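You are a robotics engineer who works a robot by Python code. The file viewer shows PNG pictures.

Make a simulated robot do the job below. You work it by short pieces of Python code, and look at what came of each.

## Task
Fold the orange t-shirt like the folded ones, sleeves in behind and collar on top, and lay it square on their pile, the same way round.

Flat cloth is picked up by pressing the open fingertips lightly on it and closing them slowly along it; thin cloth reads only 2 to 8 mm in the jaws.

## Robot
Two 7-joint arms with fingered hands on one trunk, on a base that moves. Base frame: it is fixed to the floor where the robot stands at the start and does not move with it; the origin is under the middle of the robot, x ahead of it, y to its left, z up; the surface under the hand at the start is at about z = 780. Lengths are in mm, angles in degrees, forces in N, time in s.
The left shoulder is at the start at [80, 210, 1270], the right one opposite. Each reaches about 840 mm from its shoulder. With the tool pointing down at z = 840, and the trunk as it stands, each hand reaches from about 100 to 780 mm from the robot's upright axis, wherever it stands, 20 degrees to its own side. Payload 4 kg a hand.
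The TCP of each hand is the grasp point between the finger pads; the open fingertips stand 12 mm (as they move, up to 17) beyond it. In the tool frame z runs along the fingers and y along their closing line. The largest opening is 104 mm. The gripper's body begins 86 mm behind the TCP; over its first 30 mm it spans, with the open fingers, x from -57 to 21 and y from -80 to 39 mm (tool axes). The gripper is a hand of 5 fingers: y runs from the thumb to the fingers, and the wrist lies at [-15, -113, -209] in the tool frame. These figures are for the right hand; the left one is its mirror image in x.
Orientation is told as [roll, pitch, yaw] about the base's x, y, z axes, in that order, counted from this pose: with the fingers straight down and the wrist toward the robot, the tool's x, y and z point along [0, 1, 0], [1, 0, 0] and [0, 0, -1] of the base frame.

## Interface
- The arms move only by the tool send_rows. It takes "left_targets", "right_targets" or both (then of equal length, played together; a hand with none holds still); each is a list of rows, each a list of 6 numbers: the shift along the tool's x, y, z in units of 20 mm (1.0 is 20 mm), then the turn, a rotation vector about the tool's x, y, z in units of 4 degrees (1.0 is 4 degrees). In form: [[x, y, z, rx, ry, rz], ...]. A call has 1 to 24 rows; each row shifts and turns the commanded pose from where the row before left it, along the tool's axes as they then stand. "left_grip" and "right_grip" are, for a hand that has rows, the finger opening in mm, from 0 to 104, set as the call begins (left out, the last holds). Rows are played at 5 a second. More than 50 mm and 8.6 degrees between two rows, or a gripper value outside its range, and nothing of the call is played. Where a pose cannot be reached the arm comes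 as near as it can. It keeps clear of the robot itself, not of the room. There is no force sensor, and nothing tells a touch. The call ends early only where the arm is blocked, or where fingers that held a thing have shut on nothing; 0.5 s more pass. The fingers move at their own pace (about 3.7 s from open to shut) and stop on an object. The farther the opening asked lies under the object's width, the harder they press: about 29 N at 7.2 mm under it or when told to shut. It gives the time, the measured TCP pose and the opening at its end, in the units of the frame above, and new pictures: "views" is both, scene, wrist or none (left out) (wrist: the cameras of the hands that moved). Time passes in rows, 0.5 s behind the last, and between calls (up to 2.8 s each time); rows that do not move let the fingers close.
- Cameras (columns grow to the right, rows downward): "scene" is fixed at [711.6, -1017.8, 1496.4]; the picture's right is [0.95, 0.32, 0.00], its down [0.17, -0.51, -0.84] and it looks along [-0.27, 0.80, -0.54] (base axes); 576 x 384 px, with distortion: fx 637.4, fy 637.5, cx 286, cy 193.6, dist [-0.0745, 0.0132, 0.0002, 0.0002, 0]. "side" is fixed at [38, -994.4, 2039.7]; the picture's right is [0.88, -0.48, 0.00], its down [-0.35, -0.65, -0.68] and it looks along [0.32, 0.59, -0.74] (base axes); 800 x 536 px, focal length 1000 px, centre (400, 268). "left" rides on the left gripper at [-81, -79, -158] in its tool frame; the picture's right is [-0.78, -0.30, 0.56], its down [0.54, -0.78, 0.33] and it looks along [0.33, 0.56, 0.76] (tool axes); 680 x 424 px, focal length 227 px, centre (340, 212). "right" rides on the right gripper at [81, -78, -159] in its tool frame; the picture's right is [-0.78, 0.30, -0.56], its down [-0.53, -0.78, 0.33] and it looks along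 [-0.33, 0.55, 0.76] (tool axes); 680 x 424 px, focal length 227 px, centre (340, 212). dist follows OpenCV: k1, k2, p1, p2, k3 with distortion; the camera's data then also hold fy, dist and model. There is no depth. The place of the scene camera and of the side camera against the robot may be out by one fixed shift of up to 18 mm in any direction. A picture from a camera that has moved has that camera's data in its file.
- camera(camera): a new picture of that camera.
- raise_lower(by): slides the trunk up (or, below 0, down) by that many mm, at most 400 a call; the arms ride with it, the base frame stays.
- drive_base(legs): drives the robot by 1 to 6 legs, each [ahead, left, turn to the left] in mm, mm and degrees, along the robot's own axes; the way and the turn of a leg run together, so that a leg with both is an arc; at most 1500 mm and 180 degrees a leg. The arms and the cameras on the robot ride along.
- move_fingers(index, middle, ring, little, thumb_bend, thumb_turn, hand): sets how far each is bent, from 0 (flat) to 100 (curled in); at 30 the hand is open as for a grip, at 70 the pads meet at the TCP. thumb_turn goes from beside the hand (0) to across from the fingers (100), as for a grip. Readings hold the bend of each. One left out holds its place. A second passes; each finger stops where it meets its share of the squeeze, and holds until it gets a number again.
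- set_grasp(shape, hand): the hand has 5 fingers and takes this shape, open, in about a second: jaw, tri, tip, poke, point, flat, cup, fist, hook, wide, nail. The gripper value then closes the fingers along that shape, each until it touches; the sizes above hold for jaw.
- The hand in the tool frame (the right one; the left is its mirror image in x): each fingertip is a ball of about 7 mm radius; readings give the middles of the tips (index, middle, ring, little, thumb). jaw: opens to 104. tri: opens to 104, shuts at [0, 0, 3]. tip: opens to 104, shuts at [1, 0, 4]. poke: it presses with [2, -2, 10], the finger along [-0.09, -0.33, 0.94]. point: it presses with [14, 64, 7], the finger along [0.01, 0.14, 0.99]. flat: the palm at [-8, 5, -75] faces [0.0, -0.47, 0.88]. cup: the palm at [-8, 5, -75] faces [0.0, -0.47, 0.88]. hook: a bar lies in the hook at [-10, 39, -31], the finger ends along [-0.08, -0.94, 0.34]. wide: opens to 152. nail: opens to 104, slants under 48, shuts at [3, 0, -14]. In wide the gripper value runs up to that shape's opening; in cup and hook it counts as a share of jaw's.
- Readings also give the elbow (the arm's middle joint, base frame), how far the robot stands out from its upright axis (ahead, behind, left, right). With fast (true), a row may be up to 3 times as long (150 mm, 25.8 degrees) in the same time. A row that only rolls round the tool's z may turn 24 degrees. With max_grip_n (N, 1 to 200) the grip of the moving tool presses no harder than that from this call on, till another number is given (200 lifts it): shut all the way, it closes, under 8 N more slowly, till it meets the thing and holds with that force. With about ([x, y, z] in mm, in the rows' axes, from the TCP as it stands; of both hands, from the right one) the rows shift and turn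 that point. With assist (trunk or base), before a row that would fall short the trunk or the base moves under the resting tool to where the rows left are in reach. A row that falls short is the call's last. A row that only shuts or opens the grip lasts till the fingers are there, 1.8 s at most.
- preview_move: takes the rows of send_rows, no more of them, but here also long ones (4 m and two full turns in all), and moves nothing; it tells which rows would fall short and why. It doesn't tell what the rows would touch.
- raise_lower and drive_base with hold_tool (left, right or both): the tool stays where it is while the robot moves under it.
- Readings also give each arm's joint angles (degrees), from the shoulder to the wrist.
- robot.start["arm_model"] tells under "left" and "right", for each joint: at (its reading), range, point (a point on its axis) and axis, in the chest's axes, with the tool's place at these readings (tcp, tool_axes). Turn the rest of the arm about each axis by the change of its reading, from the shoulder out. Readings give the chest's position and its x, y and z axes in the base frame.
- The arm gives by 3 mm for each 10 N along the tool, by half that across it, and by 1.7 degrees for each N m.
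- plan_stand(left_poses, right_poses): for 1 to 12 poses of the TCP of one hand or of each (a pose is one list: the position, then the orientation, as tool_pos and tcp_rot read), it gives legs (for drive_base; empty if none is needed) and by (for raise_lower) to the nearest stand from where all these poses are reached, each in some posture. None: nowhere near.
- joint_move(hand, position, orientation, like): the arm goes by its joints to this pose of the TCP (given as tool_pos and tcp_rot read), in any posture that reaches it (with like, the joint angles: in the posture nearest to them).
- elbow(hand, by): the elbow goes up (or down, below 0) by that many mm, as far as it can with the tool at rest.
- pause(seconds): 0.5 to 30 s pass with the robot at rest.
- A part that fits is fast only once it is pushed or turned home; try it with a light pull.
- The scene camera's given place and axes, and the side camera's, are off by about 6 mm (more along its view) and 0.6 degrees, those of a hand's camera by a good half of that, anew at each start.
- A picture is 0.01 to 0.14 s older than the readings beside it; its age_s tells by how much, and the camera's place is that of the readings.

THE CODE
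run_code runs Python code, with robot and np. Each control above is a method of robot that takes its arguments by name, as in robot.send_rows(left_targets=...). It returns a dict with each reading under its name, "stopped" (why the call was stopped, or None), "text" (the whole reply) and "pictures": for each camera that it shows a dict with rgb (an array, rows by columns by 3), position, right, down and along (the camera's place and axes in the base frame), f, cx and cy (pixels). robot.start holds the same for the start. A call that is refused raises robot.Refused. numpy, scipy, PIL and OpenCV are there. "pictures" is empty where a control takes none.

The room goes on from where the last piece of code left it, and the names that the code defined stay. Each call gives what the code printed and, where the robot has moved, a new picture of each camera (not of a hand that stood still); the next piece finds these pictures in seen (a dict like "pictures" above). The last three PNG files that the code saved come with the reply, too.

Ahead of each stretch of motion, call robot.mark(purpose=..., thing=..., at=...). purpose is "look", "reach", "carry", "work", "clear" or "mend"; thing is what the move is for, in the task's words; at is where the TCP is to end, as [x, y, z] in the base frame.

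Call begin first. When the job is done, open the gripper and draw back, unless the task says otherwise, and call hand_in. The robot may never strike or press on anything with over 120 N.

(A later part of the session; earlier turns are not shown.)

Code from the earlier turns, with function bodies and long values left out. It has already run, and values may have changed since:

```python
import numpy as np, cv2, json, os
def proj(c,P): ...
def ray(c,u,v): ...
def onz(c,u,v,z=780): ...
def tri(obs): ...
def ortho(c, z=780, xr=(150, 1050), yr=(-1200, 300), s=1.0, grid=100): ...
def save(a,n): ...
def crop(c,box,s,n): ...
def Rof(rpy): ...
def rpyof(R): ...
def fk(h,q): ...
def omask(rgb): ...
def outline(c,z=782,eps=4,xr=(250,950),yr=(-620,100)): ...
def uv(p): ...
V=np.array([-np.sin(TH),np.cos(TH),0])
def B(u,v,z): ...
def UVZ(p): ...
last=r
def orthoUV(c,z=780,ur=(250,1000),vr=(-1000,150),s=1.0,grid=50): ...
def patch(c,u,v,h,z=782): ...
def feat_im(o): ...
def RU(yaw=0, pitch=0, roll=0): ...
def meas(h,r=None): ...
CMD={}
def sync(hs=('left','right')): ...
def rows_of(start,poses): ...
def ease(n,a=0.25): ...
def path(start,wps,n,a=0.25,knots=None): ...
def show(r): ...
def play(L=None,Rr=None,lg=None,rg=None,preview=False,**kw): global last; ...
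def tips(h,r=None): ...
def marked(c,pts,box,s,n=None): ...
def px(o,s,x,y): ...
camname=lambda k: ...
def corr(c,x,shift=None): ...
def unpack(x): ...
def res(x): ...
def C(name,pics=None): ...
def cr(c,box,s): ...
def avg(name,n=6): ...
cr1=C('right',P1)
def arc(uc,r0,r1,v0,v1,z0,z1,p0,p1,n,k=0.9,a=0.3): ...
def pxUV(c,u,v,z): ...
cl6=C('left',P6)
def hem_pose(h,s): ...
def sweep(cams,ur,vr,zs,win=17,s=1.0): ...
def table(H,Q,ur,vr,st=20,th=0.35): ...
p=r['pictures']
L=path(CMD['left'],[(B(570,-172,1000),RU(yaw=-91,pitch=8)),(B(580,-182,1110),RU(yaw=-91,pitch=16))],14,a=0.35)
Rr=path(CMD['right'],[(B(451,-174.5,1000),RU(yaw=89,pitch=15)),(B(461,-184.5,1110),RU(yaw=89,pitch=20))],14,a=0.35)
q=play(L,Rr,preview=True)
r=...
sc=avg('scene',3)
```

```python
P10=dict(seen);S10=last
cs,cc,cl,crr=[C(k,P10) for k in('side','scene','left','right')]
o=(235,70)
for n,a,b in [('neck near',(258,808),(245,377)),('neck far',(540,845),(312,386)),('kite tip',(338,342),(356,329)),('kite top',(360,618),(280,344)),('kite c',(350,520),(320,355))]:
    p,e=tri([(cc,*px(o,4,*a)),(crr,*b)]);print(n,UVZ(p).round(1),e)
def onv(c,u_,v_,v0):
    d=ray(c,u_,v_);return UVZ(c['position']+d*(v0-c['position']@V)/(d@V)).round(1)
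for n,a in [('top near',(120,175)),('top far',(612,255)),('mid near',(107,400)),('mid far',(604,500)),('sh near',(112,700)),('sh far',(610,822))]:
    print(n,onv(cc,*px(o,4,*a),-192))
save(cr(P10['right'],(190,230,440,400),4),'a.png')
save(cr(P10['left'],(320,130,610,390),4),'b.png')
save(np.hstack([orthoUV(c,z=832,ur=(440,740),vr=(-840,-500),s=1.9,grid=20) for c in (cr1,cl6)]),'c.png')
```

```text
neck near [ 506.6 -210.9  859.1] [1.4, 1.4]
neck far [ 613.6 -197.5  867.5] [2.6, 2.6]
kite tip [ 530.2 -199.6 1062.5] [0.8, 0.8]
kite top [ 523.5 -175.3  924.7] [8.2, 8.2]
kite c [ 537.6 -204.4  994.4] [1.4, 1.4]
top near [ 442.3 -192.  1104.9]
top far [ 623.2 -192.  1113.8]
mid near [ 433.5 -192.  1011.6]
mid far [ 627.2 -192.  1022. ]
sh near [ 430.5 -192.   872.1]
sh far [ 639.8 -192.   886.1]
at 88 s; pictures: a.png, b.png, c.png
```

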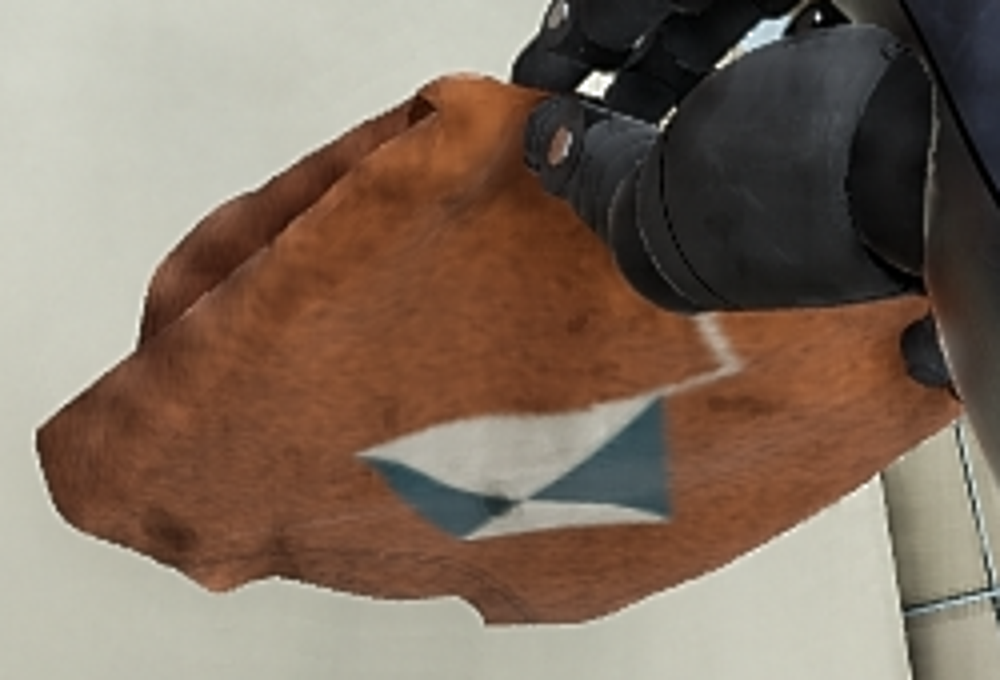

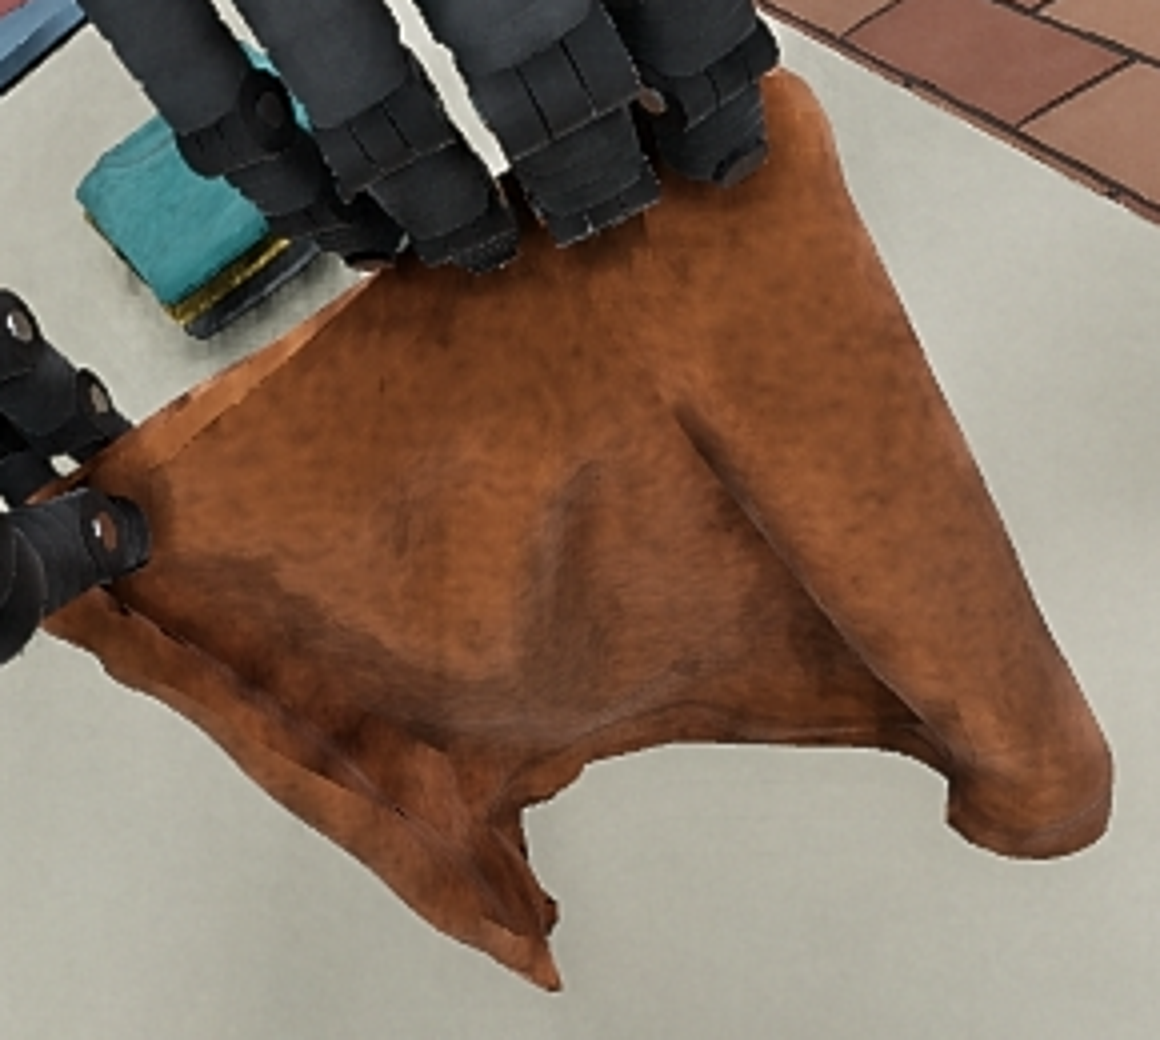

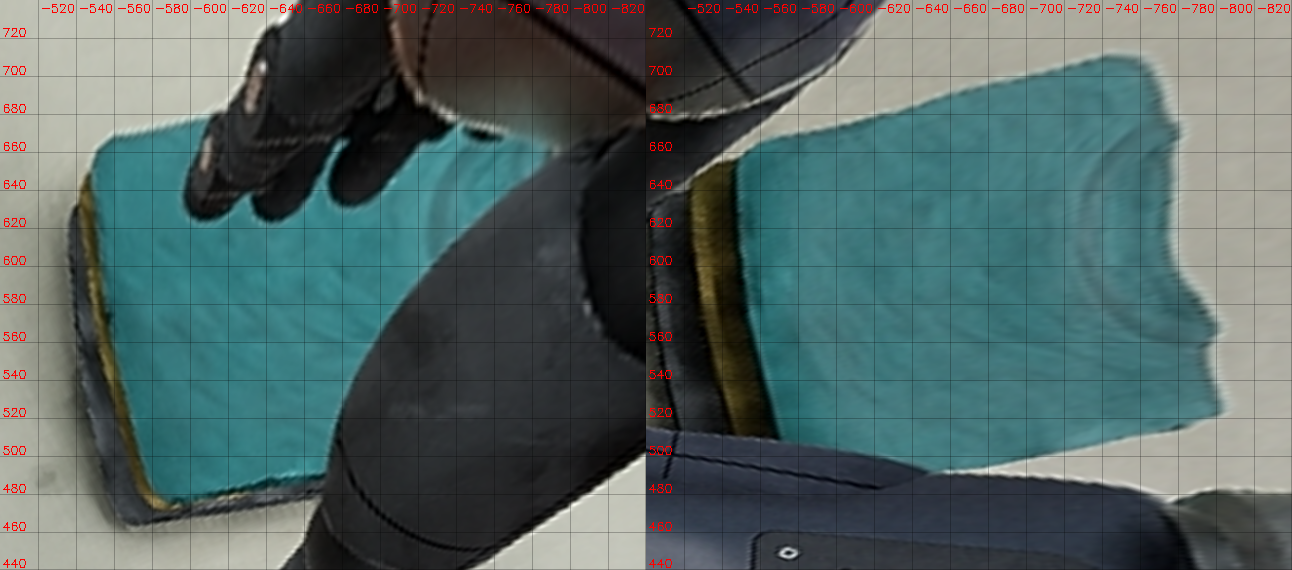

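```python
for n,(a,b) in {'hem near':(585,338),'hem far':(459,376),'hem mid':(510,316)}.items():
    d=ray(cl,a,b)
    print(n,[UVZ(cl['position']+d*(z-cl['position'][2])/d[2]).round().tolist() for z in (920,900,880)])
print(UVZ(cl['position']),UVZ(crr['position']))
for n,(a,b) in {'hem near in right':(226,305),'sh near':(200,338)}.items():
    d=ray(crr,a,b)
    print(n,[UVZ(crr['position']+d*(z-crr['position'][2])/d[2]).round().tolist() for z in (940,920,900,880)])
save(cr(P10['side'],(340,220,540,400),5),'a.png')
PA=np.radians(12.0);aP=np.array([np.sin(PA),-np.cos(PA)]);nP=np.array([np.cos(PA),np.sin(PA)])
for n,p in {'far fold':(668,-560),'far 660':(692,-660),'far sh':(711,-748),'near fold':(478,-588),'near 660':(493,-660),'near 740':(508,-740),'near sh':(521,-800),'fold a':(640,-548),'fold b':(570,-557),'fold c':(500,-573),'neckF':(671,-781),'neckN':(567,-801),'collar mid':(620,-776),'shF':(700,-768)}.items():
    d=np.array(p)-np.array([571,-557]);print(n,'s',round(d@aP,1),'n',round(d@nP,1))
```

```text
hem near [[462.0, -109.0, 920.0], [459.0, -112.0, 900.0], [456.0, -115.0, 880.0]]
hem far [[581.0, -112.0, 920.0], [586.0, -115.0, 900.0], [591.0, -118.0, 880.0]]
hem mid [[503.0, -146.0, 920.0], [503.0, -151.0, 900.0], [503.0, -156.0, 880.0]]
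[ 504.37964766  -60.5839498  1236.37005915] [ 381.66800212 -301.21466806 1232.12869768]
hem near in right [[430.0, -169.0, 940.0], [433.0, -160.0, 920.0], [436.0, -150.0, 900.0], [439.0, -141.0, 880.0]]
sh near [[420.0, -209.0, 940.0], [423.0, -203.0, 920.0], [426.0, -196.0, 900.0], [428.0, -190.0, 880.0]]
far fold s 23.1 n 94.3
far 660 s 125.9 n 96.9
far sh s 215.9 n 97.2
near fold s 11.0 n -97.4
near 660 s 84.5 n -97.7
near 740 s 165.9 n -99.7
near sh s 227.3 n -99.4
fold a s 5.5 n 69.4
fold b s -0.2 n -1.0
fold c s 0.9 n -72.8
neckF s 239.9 n 51.2
neckN s 237.8 n -54.6
collar mid s 224.4 n 2.4
shF s 233.2 n 82.3
at 88 s; pictures: a.png
```

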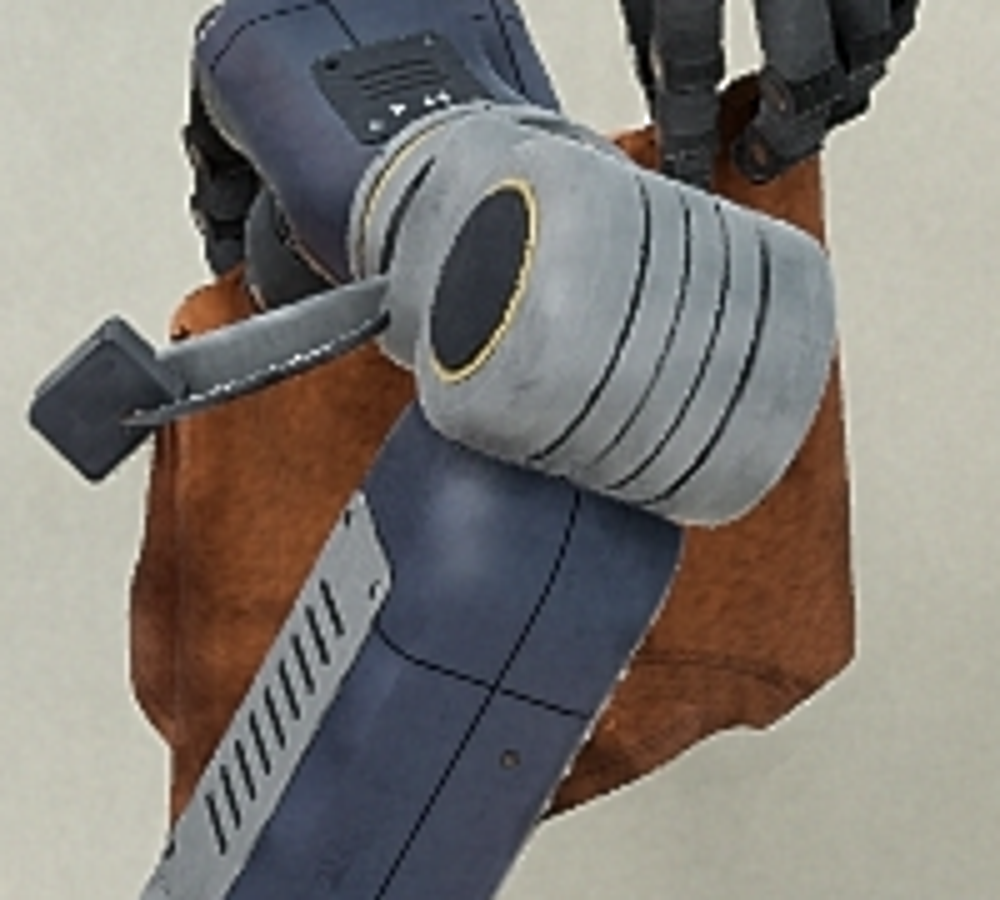

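```python
Fp=np.array([571.,-557.]);PAd=12.0;ZT=834
def lay_pose(h,s,hh,t,turn=1.0,shift=(0,0),nc=-13):
    A=np.radians(PAd);a_=np.array([np.sin(A),-np.cos(A)]);n_=np.array([np.cos(A),np.sin(A)])
    At=A*turn+np.radians(0.8);nt=np.array([np.cos(At),np.sin(At)])
    mid=Fp+a_*s+n_*nc-np.array(shift)
    p=mid+nt*(59.5 if h=='left' else -59.5)
    if h=='left': R=RU(yaw=-91+PAd*turn,pitch=16+6*t)
    else: R=RU(yaw=89+PAd*turn,pitch=20-38*t)
    return (B(p[0],p[1],ZT+hh),R)
LAY=[(320,255,0),(300,216,0),(260,207,.08),(212,199,.2),(171,178,.33),(133,150,.46),(104,125,.58),(83,100,.68),(49,60,.85),(25,33,.96),(3,25,1)]
for sh_ in [(10,-510),(30,-510)]:
    q=play([lay_pose('left',*w,shift=sh_) for w in LAY],[lay_pose('right',*w,shift=sh_) for w in LAY],preview=True)
print([UVZ(lay_pose(h,*LAY[i])[0]).round() for h in('left','right') for i in(0,-1)])
```

```text
left_targets 11 rows, max step 192.7 mm 12.0 deg
right_targets 11 rows, max step 215.1 mm 12.0 deg
every row is in reach
left fingertips at the last pose, as now bent (base frame): [[588.0, -133.0, 856.0], [608.0, -130.0, 856.0], [623.0, -124.0, 859.0], [637.0, -121.0, 871.0], [593.0, -116.0, 852.0]]
right fingertips at the last pose, as now bent (base frame): [[469.0, -129.0, 853.0], [488.0, -129.0, 856.0], [504.0, -132.0, 858.0], [519.0, -125.0, 870.0], [476.0, -137.0, 860.0]]
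left_targets 11 rows, max step 183.9 mm 12.0 deg
right_targets 11 rows, max step 206.9 mm 12.0 deg
every row is in reach
left fingertips at the last pose, as now bent (base frame): [[568.0, -130.0, 856.0], [588.0, -127.0, 856.0], [603.0, -122.0, 859.0], [618.0, -118.0, 871.0], [573.0, -113.0, 852.0]]
right fingertips at the last pose, as now bent (base frame): [[449.0, -126.0, 853.0], [468.0, -126.0, 856.0], [484.0, -129.0, 858.0], [499.0, -122.0, 870.0], [457.0, -134.0, 860.0]]
[array([ 683., -860., 1089.]), array([ 617., -549.,  859.]), array([ 567., -886., 1089.]), array([ 501., -576.,  859.])]
at 88 s; pictures: scene, side
```

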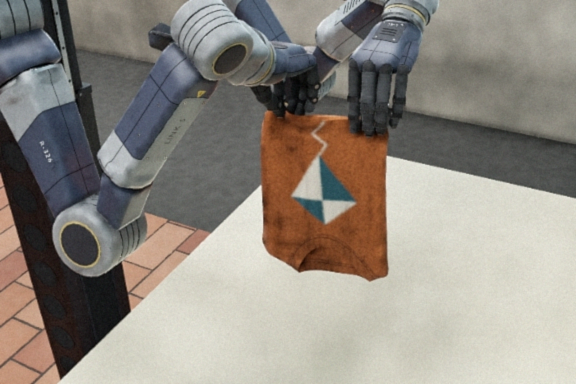

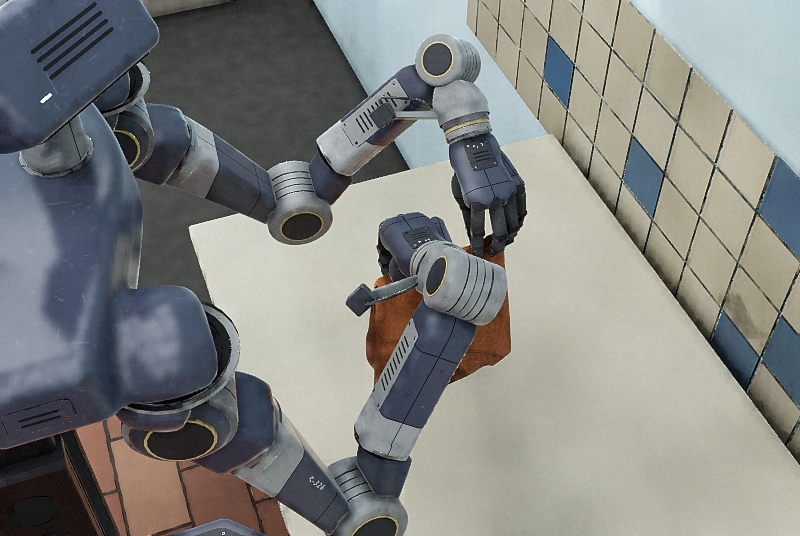

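```python
robot.mark(purpose='carry',thing='folded orange t-shirt',at=B(600,-691,1110).round().tolist())
before={h:meas(h) for h in CMD}
r=robot.drive_base(legs=[[20,-510,0]]);last=r
print(r['stopped'],r['robot x, y, heading'])
for h in CMD:
    p0,R0_=before[h];p1,R1=meas(h)
    CMD[h]=(CMD[h][0]+p1-p0,R1@R0_.T@CMD[h][1])
show(r)
```

```text
None [8.7, -705.8, -8.1]
t 90.8 stopped None
left uvz [ 601.  -692.  1110.6] err [-0.2  1.   0.3] rot [0.2, -16.1, -99.4] w 0.0 q [-1.0, 51.3, -7.7, 81.3, 63.5, -107.3, -50.4] elbow [ 410. -484. 1066.]
   tips [[-6.6, 5.2, 4.7], [12.6, 3.1, 5.7], [27.9, -0.1, -0.5], [43.2, 2.7, -13.2], [-1.0, -12.1, 2.4]] bend [67.0, 70.0, 72.0, 72.0, 67.0, 100.0]
right uvz [ 482.  -693.7 1110.6] err [-0.2  2.2  0.6] rot [-0.1, -20.1, 81.0] w 0.0 q [10.5, 35.5, -19.4, 111.9, 72.7, -104.7, -34.1] elbow [ 345. -939. 1014.]
   tips [[6.6, 7.2, 5.5], [-12.0, 5.5, 1.4], [-27.7, 1.5, 1.0], [-43.2, 3.3, -11.8], [-0.3, -3.5, 0.6]] bend [68.0, 71.0, 71.0, 71.0, 71.0, 100.0]
chest [ 112.6 -692.7 1269.3]
at 91 s; pictures: scene, right, left, side
```

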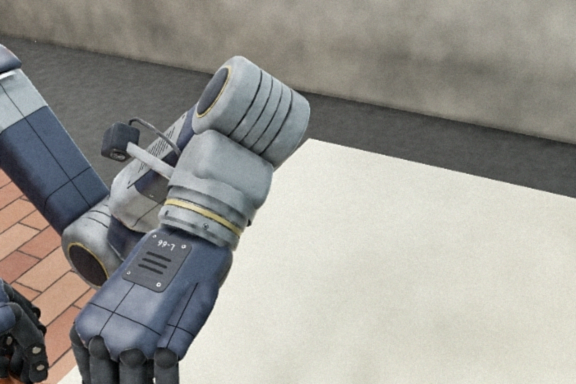

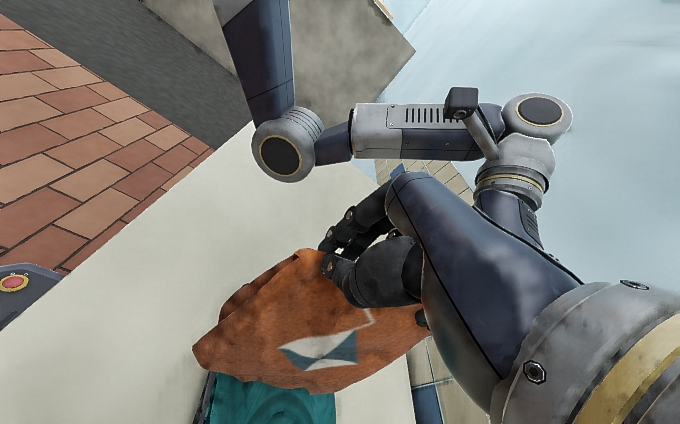

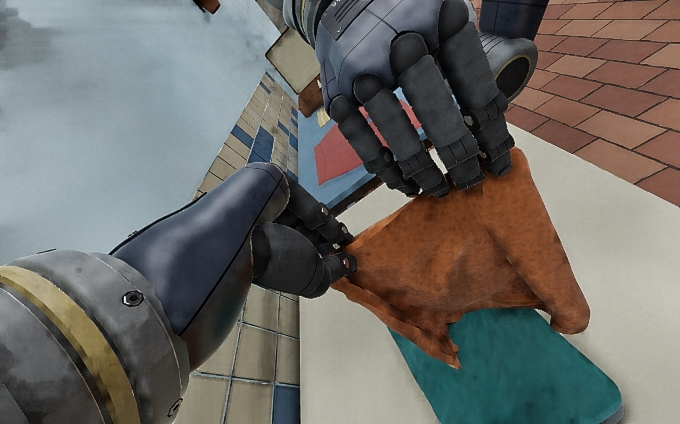

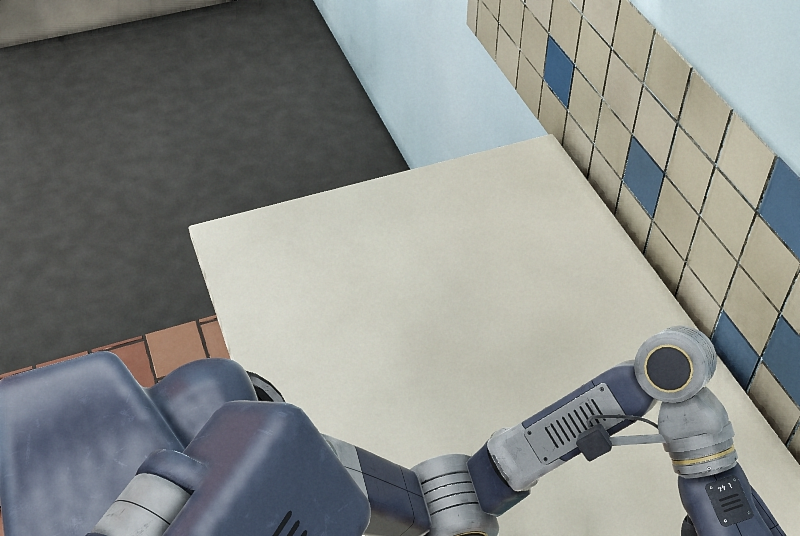

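```python
P11=dict(seen)
def pile_overlay(o,ur,vr,s,F=None,ang=None):
    F=Fp if F is None else F;A=np.radians(PAd if ang is None else ang);a_=np.array([np.sin(A),-np.cos(A)]);n_=np.array([np.cos(A),np.sin(A)])
    poly=[F+a_*s_+n_*k for s_,k in [(0,96),(0,-99),(232,-99),(232,96)]]
    pts=np.array([[(vr[1]-p[1])*s,(ur[1]-p[0])*s] for p in poly]).round().astype(np.int32)
    o=o.copy();cv2.polylines(o,[pts],True,(255,255,0),1);return o
ur,vr=(440,740),(-850,-500)
save(np.hstack([pile_overlay(orthoUV(C(k,P11),z=830,ur=ur,vr=vr,s=2),ur,vr,2) for k in('left','right')]),'a.png')
```

```text
at 91 s; pictures: a.png
```

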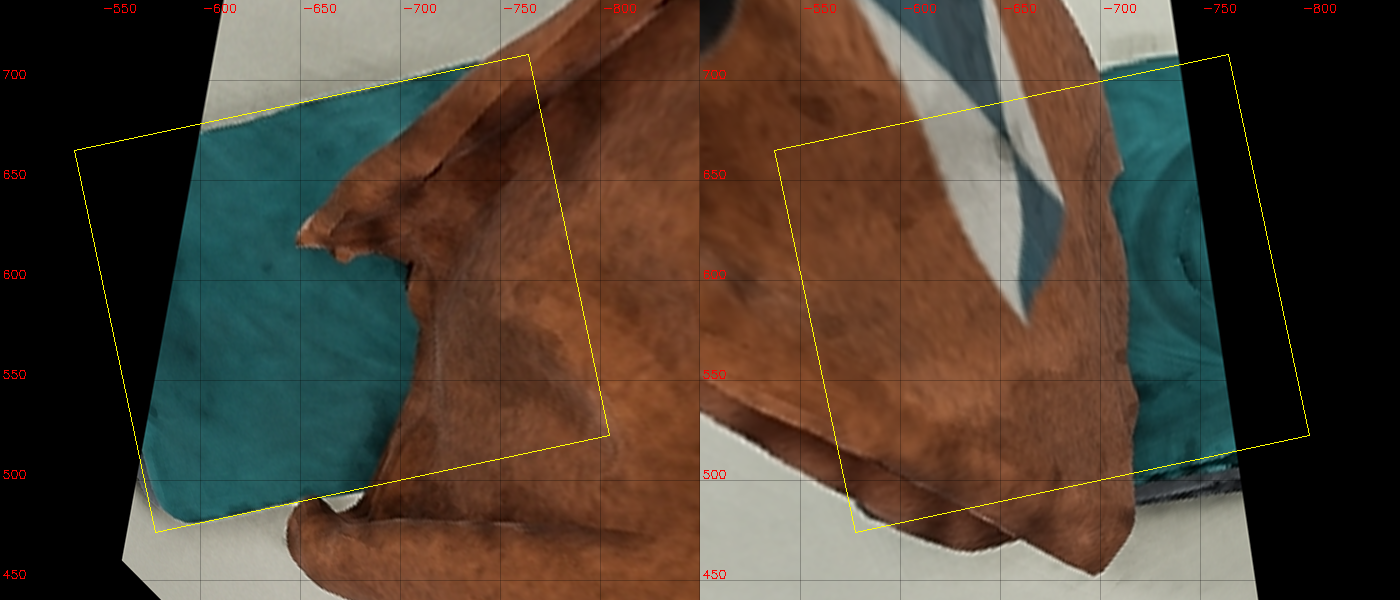

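```python
robot.mark(purpose='carry',thing='folded orange t-shirt',at=lay_pose('left',320,255,0)[0].round().tolist())
def pre(h): return [lay_pose(h,225,278,0,turn=.5,nc=-33),lay_pose(h,300,274,0,turn=.92,nc=-16),lay_pose(h,320,255,0)]
L=path(CMD['left'],pre('left'),14,a=0.45,knots=[0,.48,.86,1]);Rr=path(CMD['right'],pre('right'),14,a=0.45,knots=[0,.48,.86,1])
print([round(float(np.linalg.norm(a[0]-b[0])),1) for a,b in zip(L,Rr)])
q=play(L,Rr,preview=True)
if 'every row is in reach' in q['text']:
    r=play(L,Rr)
```

```text
[119.1, 119.1, 119.1, 119.1, 119.1, 119.0, 119.0, 119.0, 119.0, 119.0, 119.0, 119.0, 119.0, 119.0]
left_targets 14 rows, max step 25.7 mm 1.7 deg
right_targets 14 rows, max step 29.3 mm 1.7 deg
every row is in reach
left fingertips at the last pose, as now bent (base frame): [[544.0, -956.0, 1086.0], [564.0, -953.0, 1085.0], [579.0, -948.0, 1089.0], [594.0, -946.0, 1102.0], [549.0, -939.0, 1083.0]]
right fingertips at the last pose, as now bent (base frame): [[426.0, -949.0, 1088.0], [445.0, -951.0, 1090.0], [461.0, -955.0, 1090.0], [477.0, -956.0, 1102.0], [434.0, -960.0, 1088.0]]
left_targets 14 rows, max step 25.7 mm 1.7 deg
right_targets 14 rows, max step 29.3 mm 1.7 deg
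t 96.3 stopped None
left uvz [ 682.5 -860.1 1088.8] err [-0.3 -0.6 -0.2] rot [0.2, -15.9, -87.3] w 0.0 q [-16.8, 62.9, -16.2, 54.0, 53.3, -76.6, -44.0] elbow [ 437. -553. 1116.]
   tips [[-6.6, 5.2, 4.7], [12.6, 3.1, 5.7], [27.9, -0.1, -0.5], [43.2, 2.7, -13.2], [-1.0, -12.1, 2.4]] bend [67.0, 70.0, 72.0, 72.0, 67.0, 100.0]
right uvz [ 567.1 -884.5 1090.1] err [0.3 1.4 1.1] rot [0.1, -19.9, 93.0] w 0.0 q [49.4, 62.3, -53.6, 75.7, 110.5, -104.3, -71.4] elbow [  348. -1111.  1120.]
   tips [[8.2, 6.4, 5.5], [-11.4, 3.9, 1.6], [-28.2, -0.7, 0.0], [-42.6, 2.1, -12.1], [-0.3, -3.5, 0.6]] bend [67.0, 71.0, 72.0, 72.0, 71.0, 100.0]
chest [ 113.4 -696.1 1270.2]
at 97 s; pictures: scene, right, left, side
```

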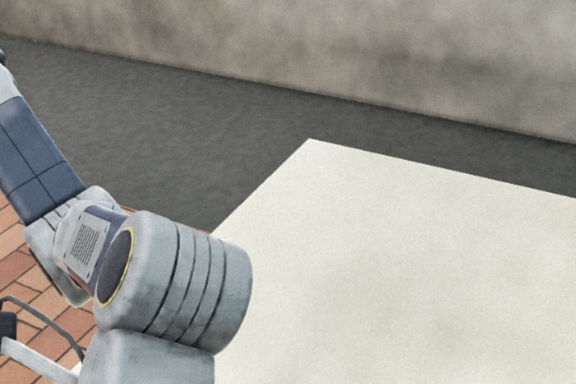

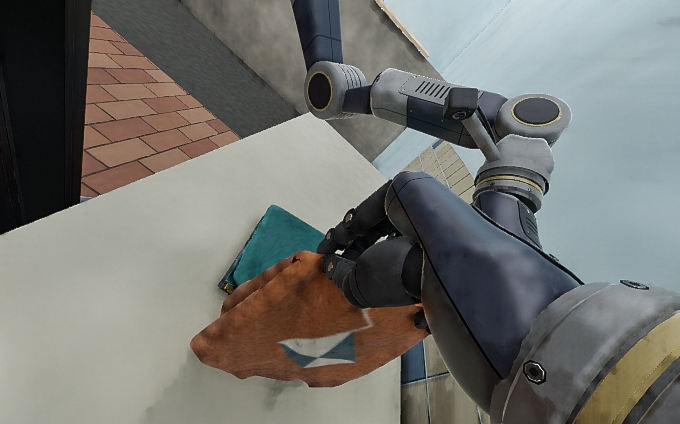

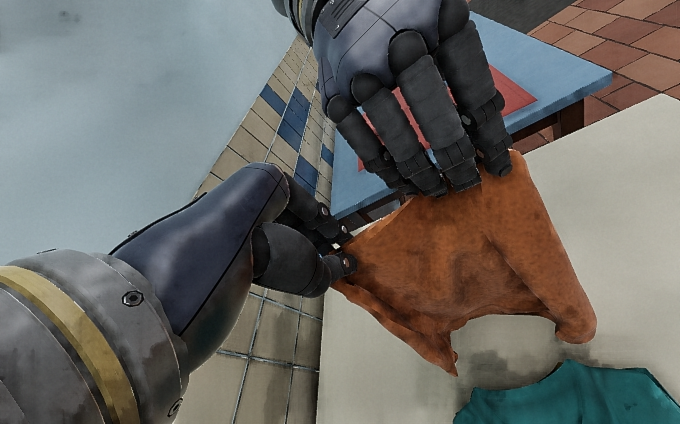

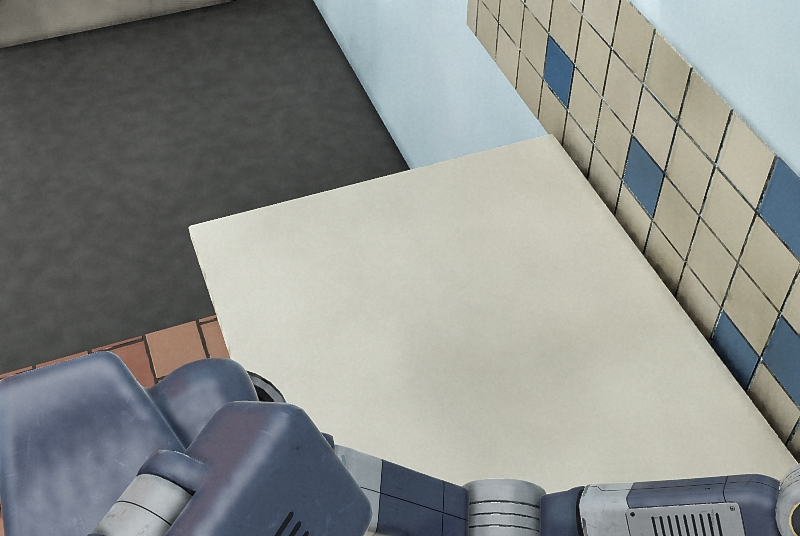

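```python
P12=dict(seen)
ur,vr=(440,740),(-880,-500)
save(np.vstack([np.hstack([pile_overlay(orthoUV(C(k,P12),z=z,ur=ur,vr=vr,s=1.7),ur,vr,1.7) for k in('left','right')]) for z in(826,836)]),'a.png')
```

```text
at 97 s; pictures: a.png
```

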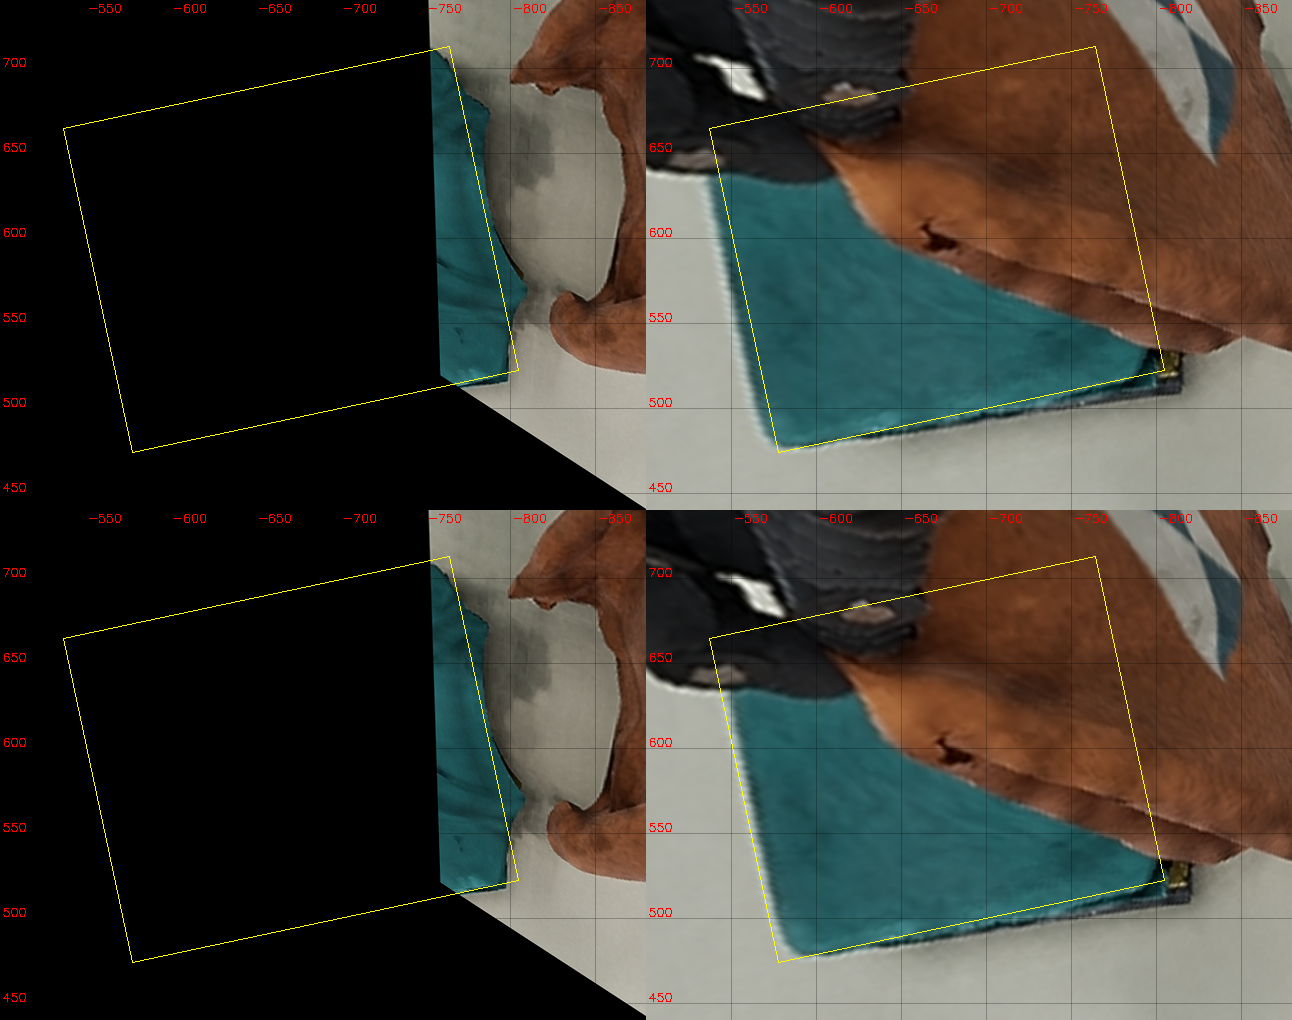

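```python
LAY1=[(312,218,0),(268,205,.08),(212,197,.2),(171,178,.33),(133,150,.46),(104,125,.58),(83,100,.68),(52,62,.85)]
d=np.linalg.norm(np.diff(np.array([(320,255)]+[w[:2] for w in LAY1],float),axis=0),axis=1);kn=np.r_[0,np.cumsum(d)]/d.sum()
robot.mark(purpose='carry',thing='folded orange t-shirt onto the pile',at=lay_pose('left',3,25,1)[0].round().tolist())
L=path(CMD['left'],[lay_pose('left',*w) for w in LAY1],23,a=0.2,knots=kn);Rr=path(CMD['right'],[lay_pose('right',*w) for w in LAY1],23,a=0.2,knots=kn)
q=play(L,Rr,preview=True)
if 'every row is in reach' in q['text']:
    r=play(L,Rr,views='wrist')
    p=r['pictures'];ur,vr=(440,740),(-880,-500)
    save(np.hstack([pile_overlay(orthoUV(C(k,p),z=845,ur=ur,vr=vr,s=1.8),ur,vr,1.8) for k in('left','right')]),'a.png')
```

```text
left_targets 23 rows, max step 21.5 mm 0.4 deg
right_targets 23 rows, max step 21.5 mm 2.4 deg
every row is in reach
left fingertips at the last pose, as now bent (base frame): [[528.0, -689.0, 893.0], [548.0, -686.0, 893.0], [563.0, -681.0, 897.0], [577.0, -677.0, 909.0], [533.0, -672.0, 889.0]]
right fingertips at the last pose, as now bent (base frame): [[406.0, -687.0, 890.0], [426.0, -687.0, 893.0], [442.0, -690.0, 896.0], [456.0, -684.0, 907.0], [415.0, -694.0, 896.0]]
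left_targets 23 rows, max step 21.5 mm 0.4 deg
right_targets 23 rows, max step 21.5 mm 2.4 deg
t 103.4 stopped None
left uvz [ 627.7 -597.6  896.7] err [ 0.6 -0.3  0.7] rot [0.1, -21.2, -87.6] w 0.0 q [14.1, 29.0, -8.3, 68.0, 62.0, -90.0, -82.4] elbow [ 312. -450.  997.]
   tips [[-6.6, 5.2, 4.7], [12.6, 3.1, 5.7], [27.9, -0.1, -0.5], [43.2, 2.7, -13.2], [-1.0, -12.1, 2.4]] bend [67.0, 70.0, 72.0, 72.0, 67.0, 100.0]
right uvz [ 509.8 -624.1  895.6] err [-1.2 -0.4 -0.4] rot [-0.1, 12.3, 93.0] w 0.0 q [10.3, 55.3, -79.1, 80.6, 68.4, -73.3, -37.1] elbow [ 428. -966. 1095.]
   tips [[8.3, 6.7, 4.6], [-11.4, 3.9, 1.6], [-28.2, -0.7, 0.0], [-42.6, 2.1, -12.1], [-0.3, -3.5, 0.6]] bend [67.0, 71.0, 72.0, 72.0, 71.0, 100.0]
chest [ 112.8 -694.3 1269.2]
at 104 s; pictures: scene, right, left, side, a.png
```

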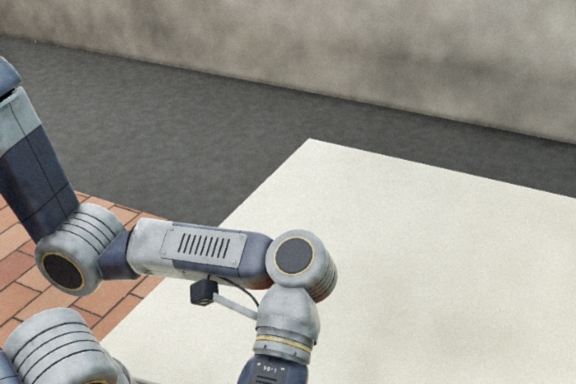

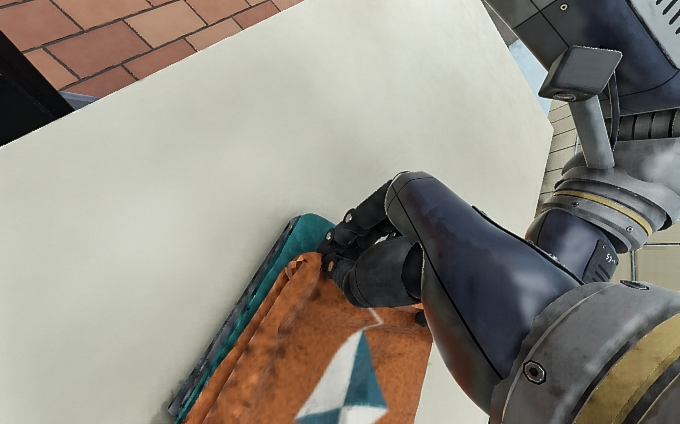

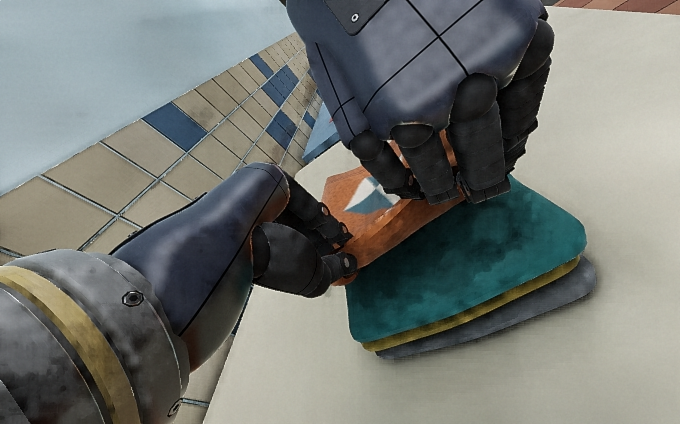

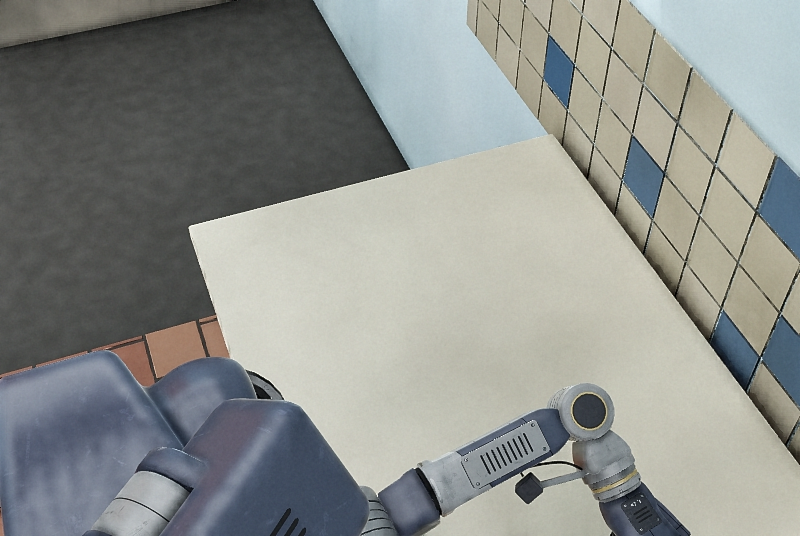

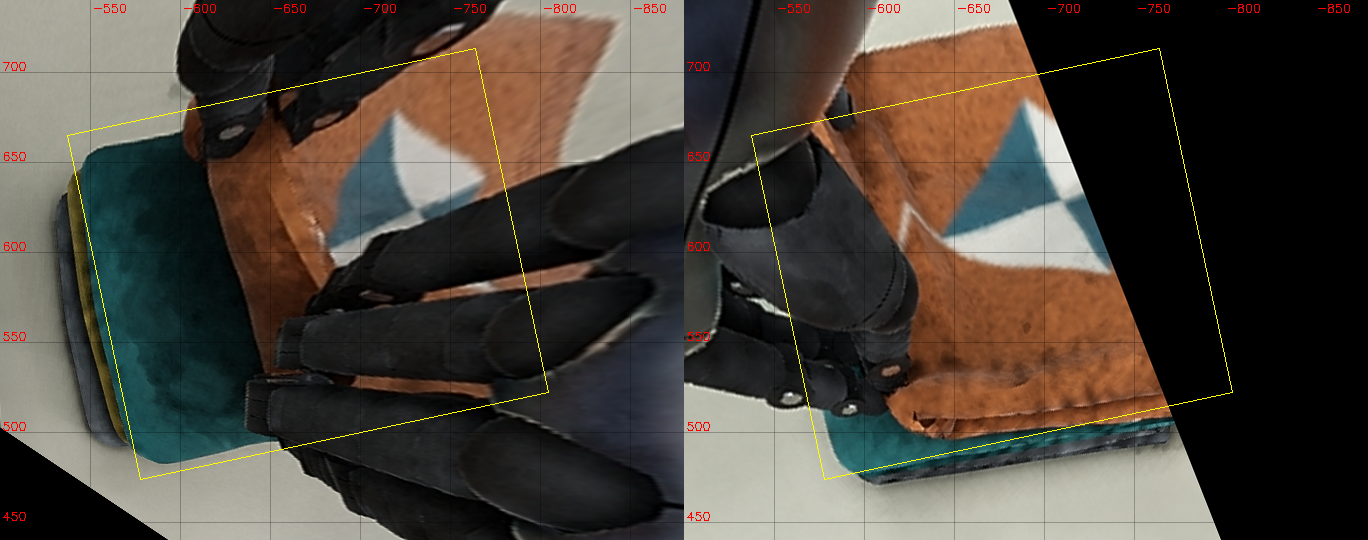

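```python
P13=dict(seen);cl,crr=C('left',P13),C('right',P13)
def sn(p): 
    q=UVZ(p);d=q[:2]-Fp;return np.array([d@aP,d@nP,q[2]]).round(1)
def o2uv(x,y,s=1.8,ur=(440,740),vr=(-880,-500)): return ur[1]-y/s,vr[1]-x/s
for n,a,b in [('kite c',(416,210),(1061-684,200)),('kite far',(394,114),(1027-684,99))]:
    p,e=tri([(cl,*pxUV(cl,*o2uv(*a),845)),(crr,*pxUV(crr,*o2uv(*b),845))]);print(n,sn(p),e)
for z in (840,850,860):
    print(z,'far edge (right cam)',[sn(onz(crr,*pxUV(crr,*o2uv(*q),845),z)) for q in[(870-684,50),(1010-684,24)]],'far edge (left cam)',[sn(onz(cl,*pxUV(cl,*o2uv(*q),845),z)) for q in[(520,14),(613,20)]])
    print('   near edge',[sn(onz(crr,*pxUV(crr,*o2uv(*q),845),z)) for q in[(950-684,437),(1060-684,425),(1170-684,418),(1165-684,395)]])
save(cr(P13['right'],(160,200,450,424),4),'a.png')
save(cr(P13['left'],(300,140,480,300),5),'b.png')
```

```text
kite c [155.5  11.  861.7] [0.3, 0.3]
kite far [147.1  57.9 867.4] [1.2, 1.2]
840 far edge (right cam) [array([ 74.3, 135. , 840. ]), array([155.2, 132.9, 840. ])] far edge (left cam) [array([270.6, 113.5, 840. ]), array([321.9,  99.1, 840. ])]
   near edge [array([ 73.1, -89.7, 840. ]), array([135.6, -96. , 840. ]), array([ 197.6, -105.1,  840. ]), array([197.6, -91.7, 840. ])]
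850 far edge (right cam) [array([ 75. , 122.1, 850. ]), array([152.3, 120.1, 850. ])] far edge (left cam) [array([250.1, 105.3, 850. ]), array([298.5,  91.7, 850. ])]
   near edge [array([ 73.8, -92.4, 850. ]), array([133.6, -98.5, 850. ]), array([ 192.8, -107.2,  850. ]), array([192.7, -94.4, 850. ])]
860 far edge (right cam) [array([ 75.7, 109.2, 860. ]), array([149.3, 107.3, 860. ])] far edge (left cam) [array([229.7,  97.1, 860. ]), array([275.1,  84.4, 860. ])]
   near edge [array([ 74.5, -95.2, 860. ]), array([ 131.5, -101. ,  860. ]), array([ 187.9, -109.3,  860. ]), array([187.8, -97.1, 860. ])]
at 104 s; pictures: a.png, b.png
```

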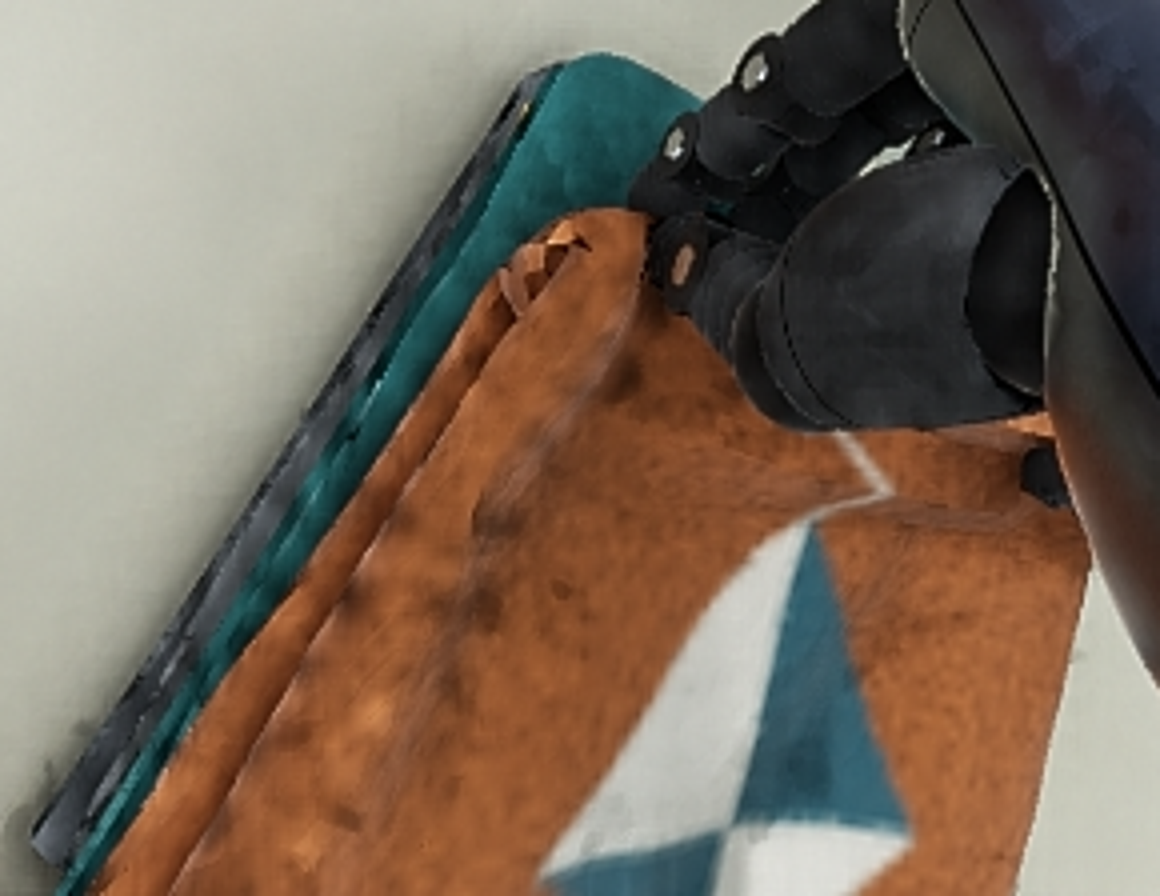

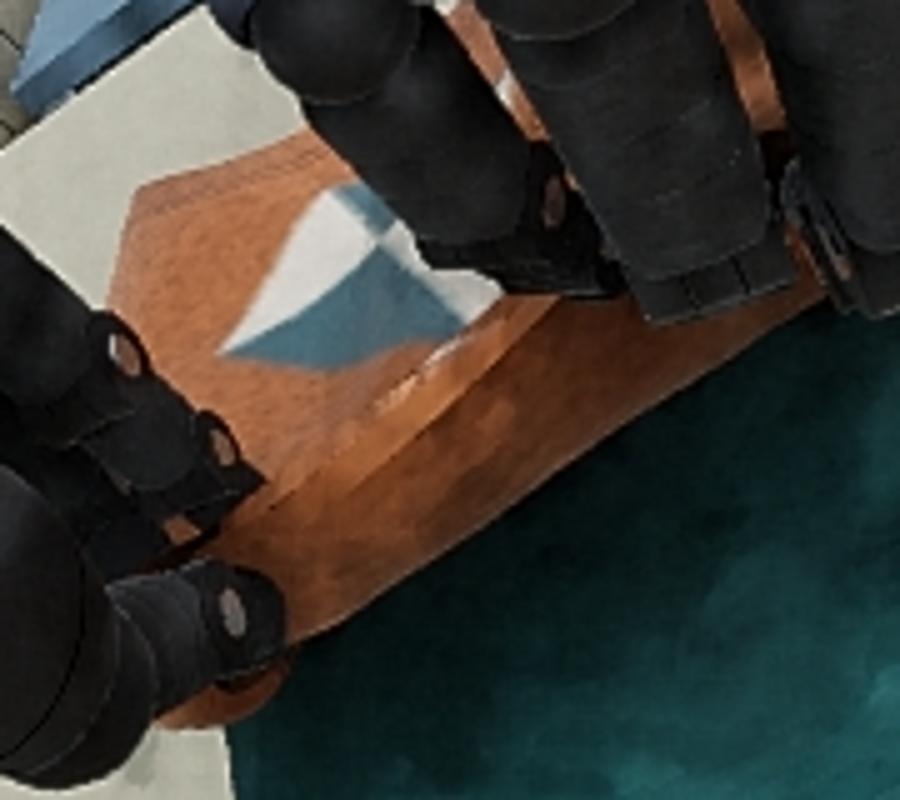

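```python
def fin(h): return [lay_pose(h,24,36,.95,nc=-16),lay_pose(h,-3,23,1,nc=-16.5)]
L=path(CMD['left'],fin('left'),8,a=0.35,knots=[0,.56,1]);Rr=path(CMD['right'],fin('right'),8,a=0.35,knots=[0,.56,1])
q=play(L,Rr,preview=True)
if 'every row is in reach' in q['text']:
    r=play(L,Rr,views='wrist')
    p=r['pictures'];ur,vr=(440,740),(-880,-500)
    save(np.hstack([pile_overlay(orthoUV(C(k,p),z=858,ur=ur,vr=vr,s=1.8),ur,vr,1.8) for k in('left','right')]),'a.png')
```

```text
left_targets 8 rows, max step 13.0 mm 0.2 deg
right_targets 8 rows, max step 13.0 mm 1.3 deg
every row is in reach
left fingertips at the last pose, as now bent (base frame): [[521.0, -634.0, 855.0], [541.0, -631.0, 854.0], [556.0, -626.0, 858.0], [571.0, -622.0, 870.0], [526.0, -617.0, 850.0]]
right fingertips at the last pose, as now bent (base frame): [[399.0, -632.0, 850.0], [419.0, -633.0, 854.0], [435.0, -635.0, 857.0], [449.0, -629.0, 867.0], [407.0, -640.0, 857.0]]
left_targets 8 rows, max step 13.0 mm 0.2 deg
right_targets 8 rows, max step 13.0 mm 1.3 deg
t 110.0 stopped None
left uvz [ 612.9 -545.1  861.4] err [ 0.7 -0.8  4.4] rot [0.5, -22.2, -87.9] w 0.0 q [20.6, 27.5, -6.4, 62.4, 62.2, -93.5, -93.0] elbow [ 301. -439.  994.]
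   tips [[-6.6, 5.2, 4.7], [14.1, 4.3, 4.7], [27.9, -0.1, -0.5], [43.2, 2.7, -13.2], [-3.3, -11.4, 3.3]] bend [67.0, 70.0, 72.0, 72.0, 68.0, 100.0]
right uvz [ 494.3 -571.7  857.1] err [-1.9 -1.1  0.1] rot [0.1, 18.2, 93.2] w 0.0 q [-5.0, 56.6, -80.2, 68.6, 65.2, -69.8, -31.3] elbow [ 440. -901. 1101.]
   tips [[8.3, 6.7, 4.6], [-11.4, 3.9, 1.6], [-28.2, -0.7, 0.0], [-42.6, 2.1, -12.1], [0.1, -1.9, 0.9]] bend [66.0, 71.0, 72.0, 72.0, 71.0, 100.0]
chest [ 111.6 -694.7 1269.4]
at 110 s; pictures: scene, right, left, side, a.png
```

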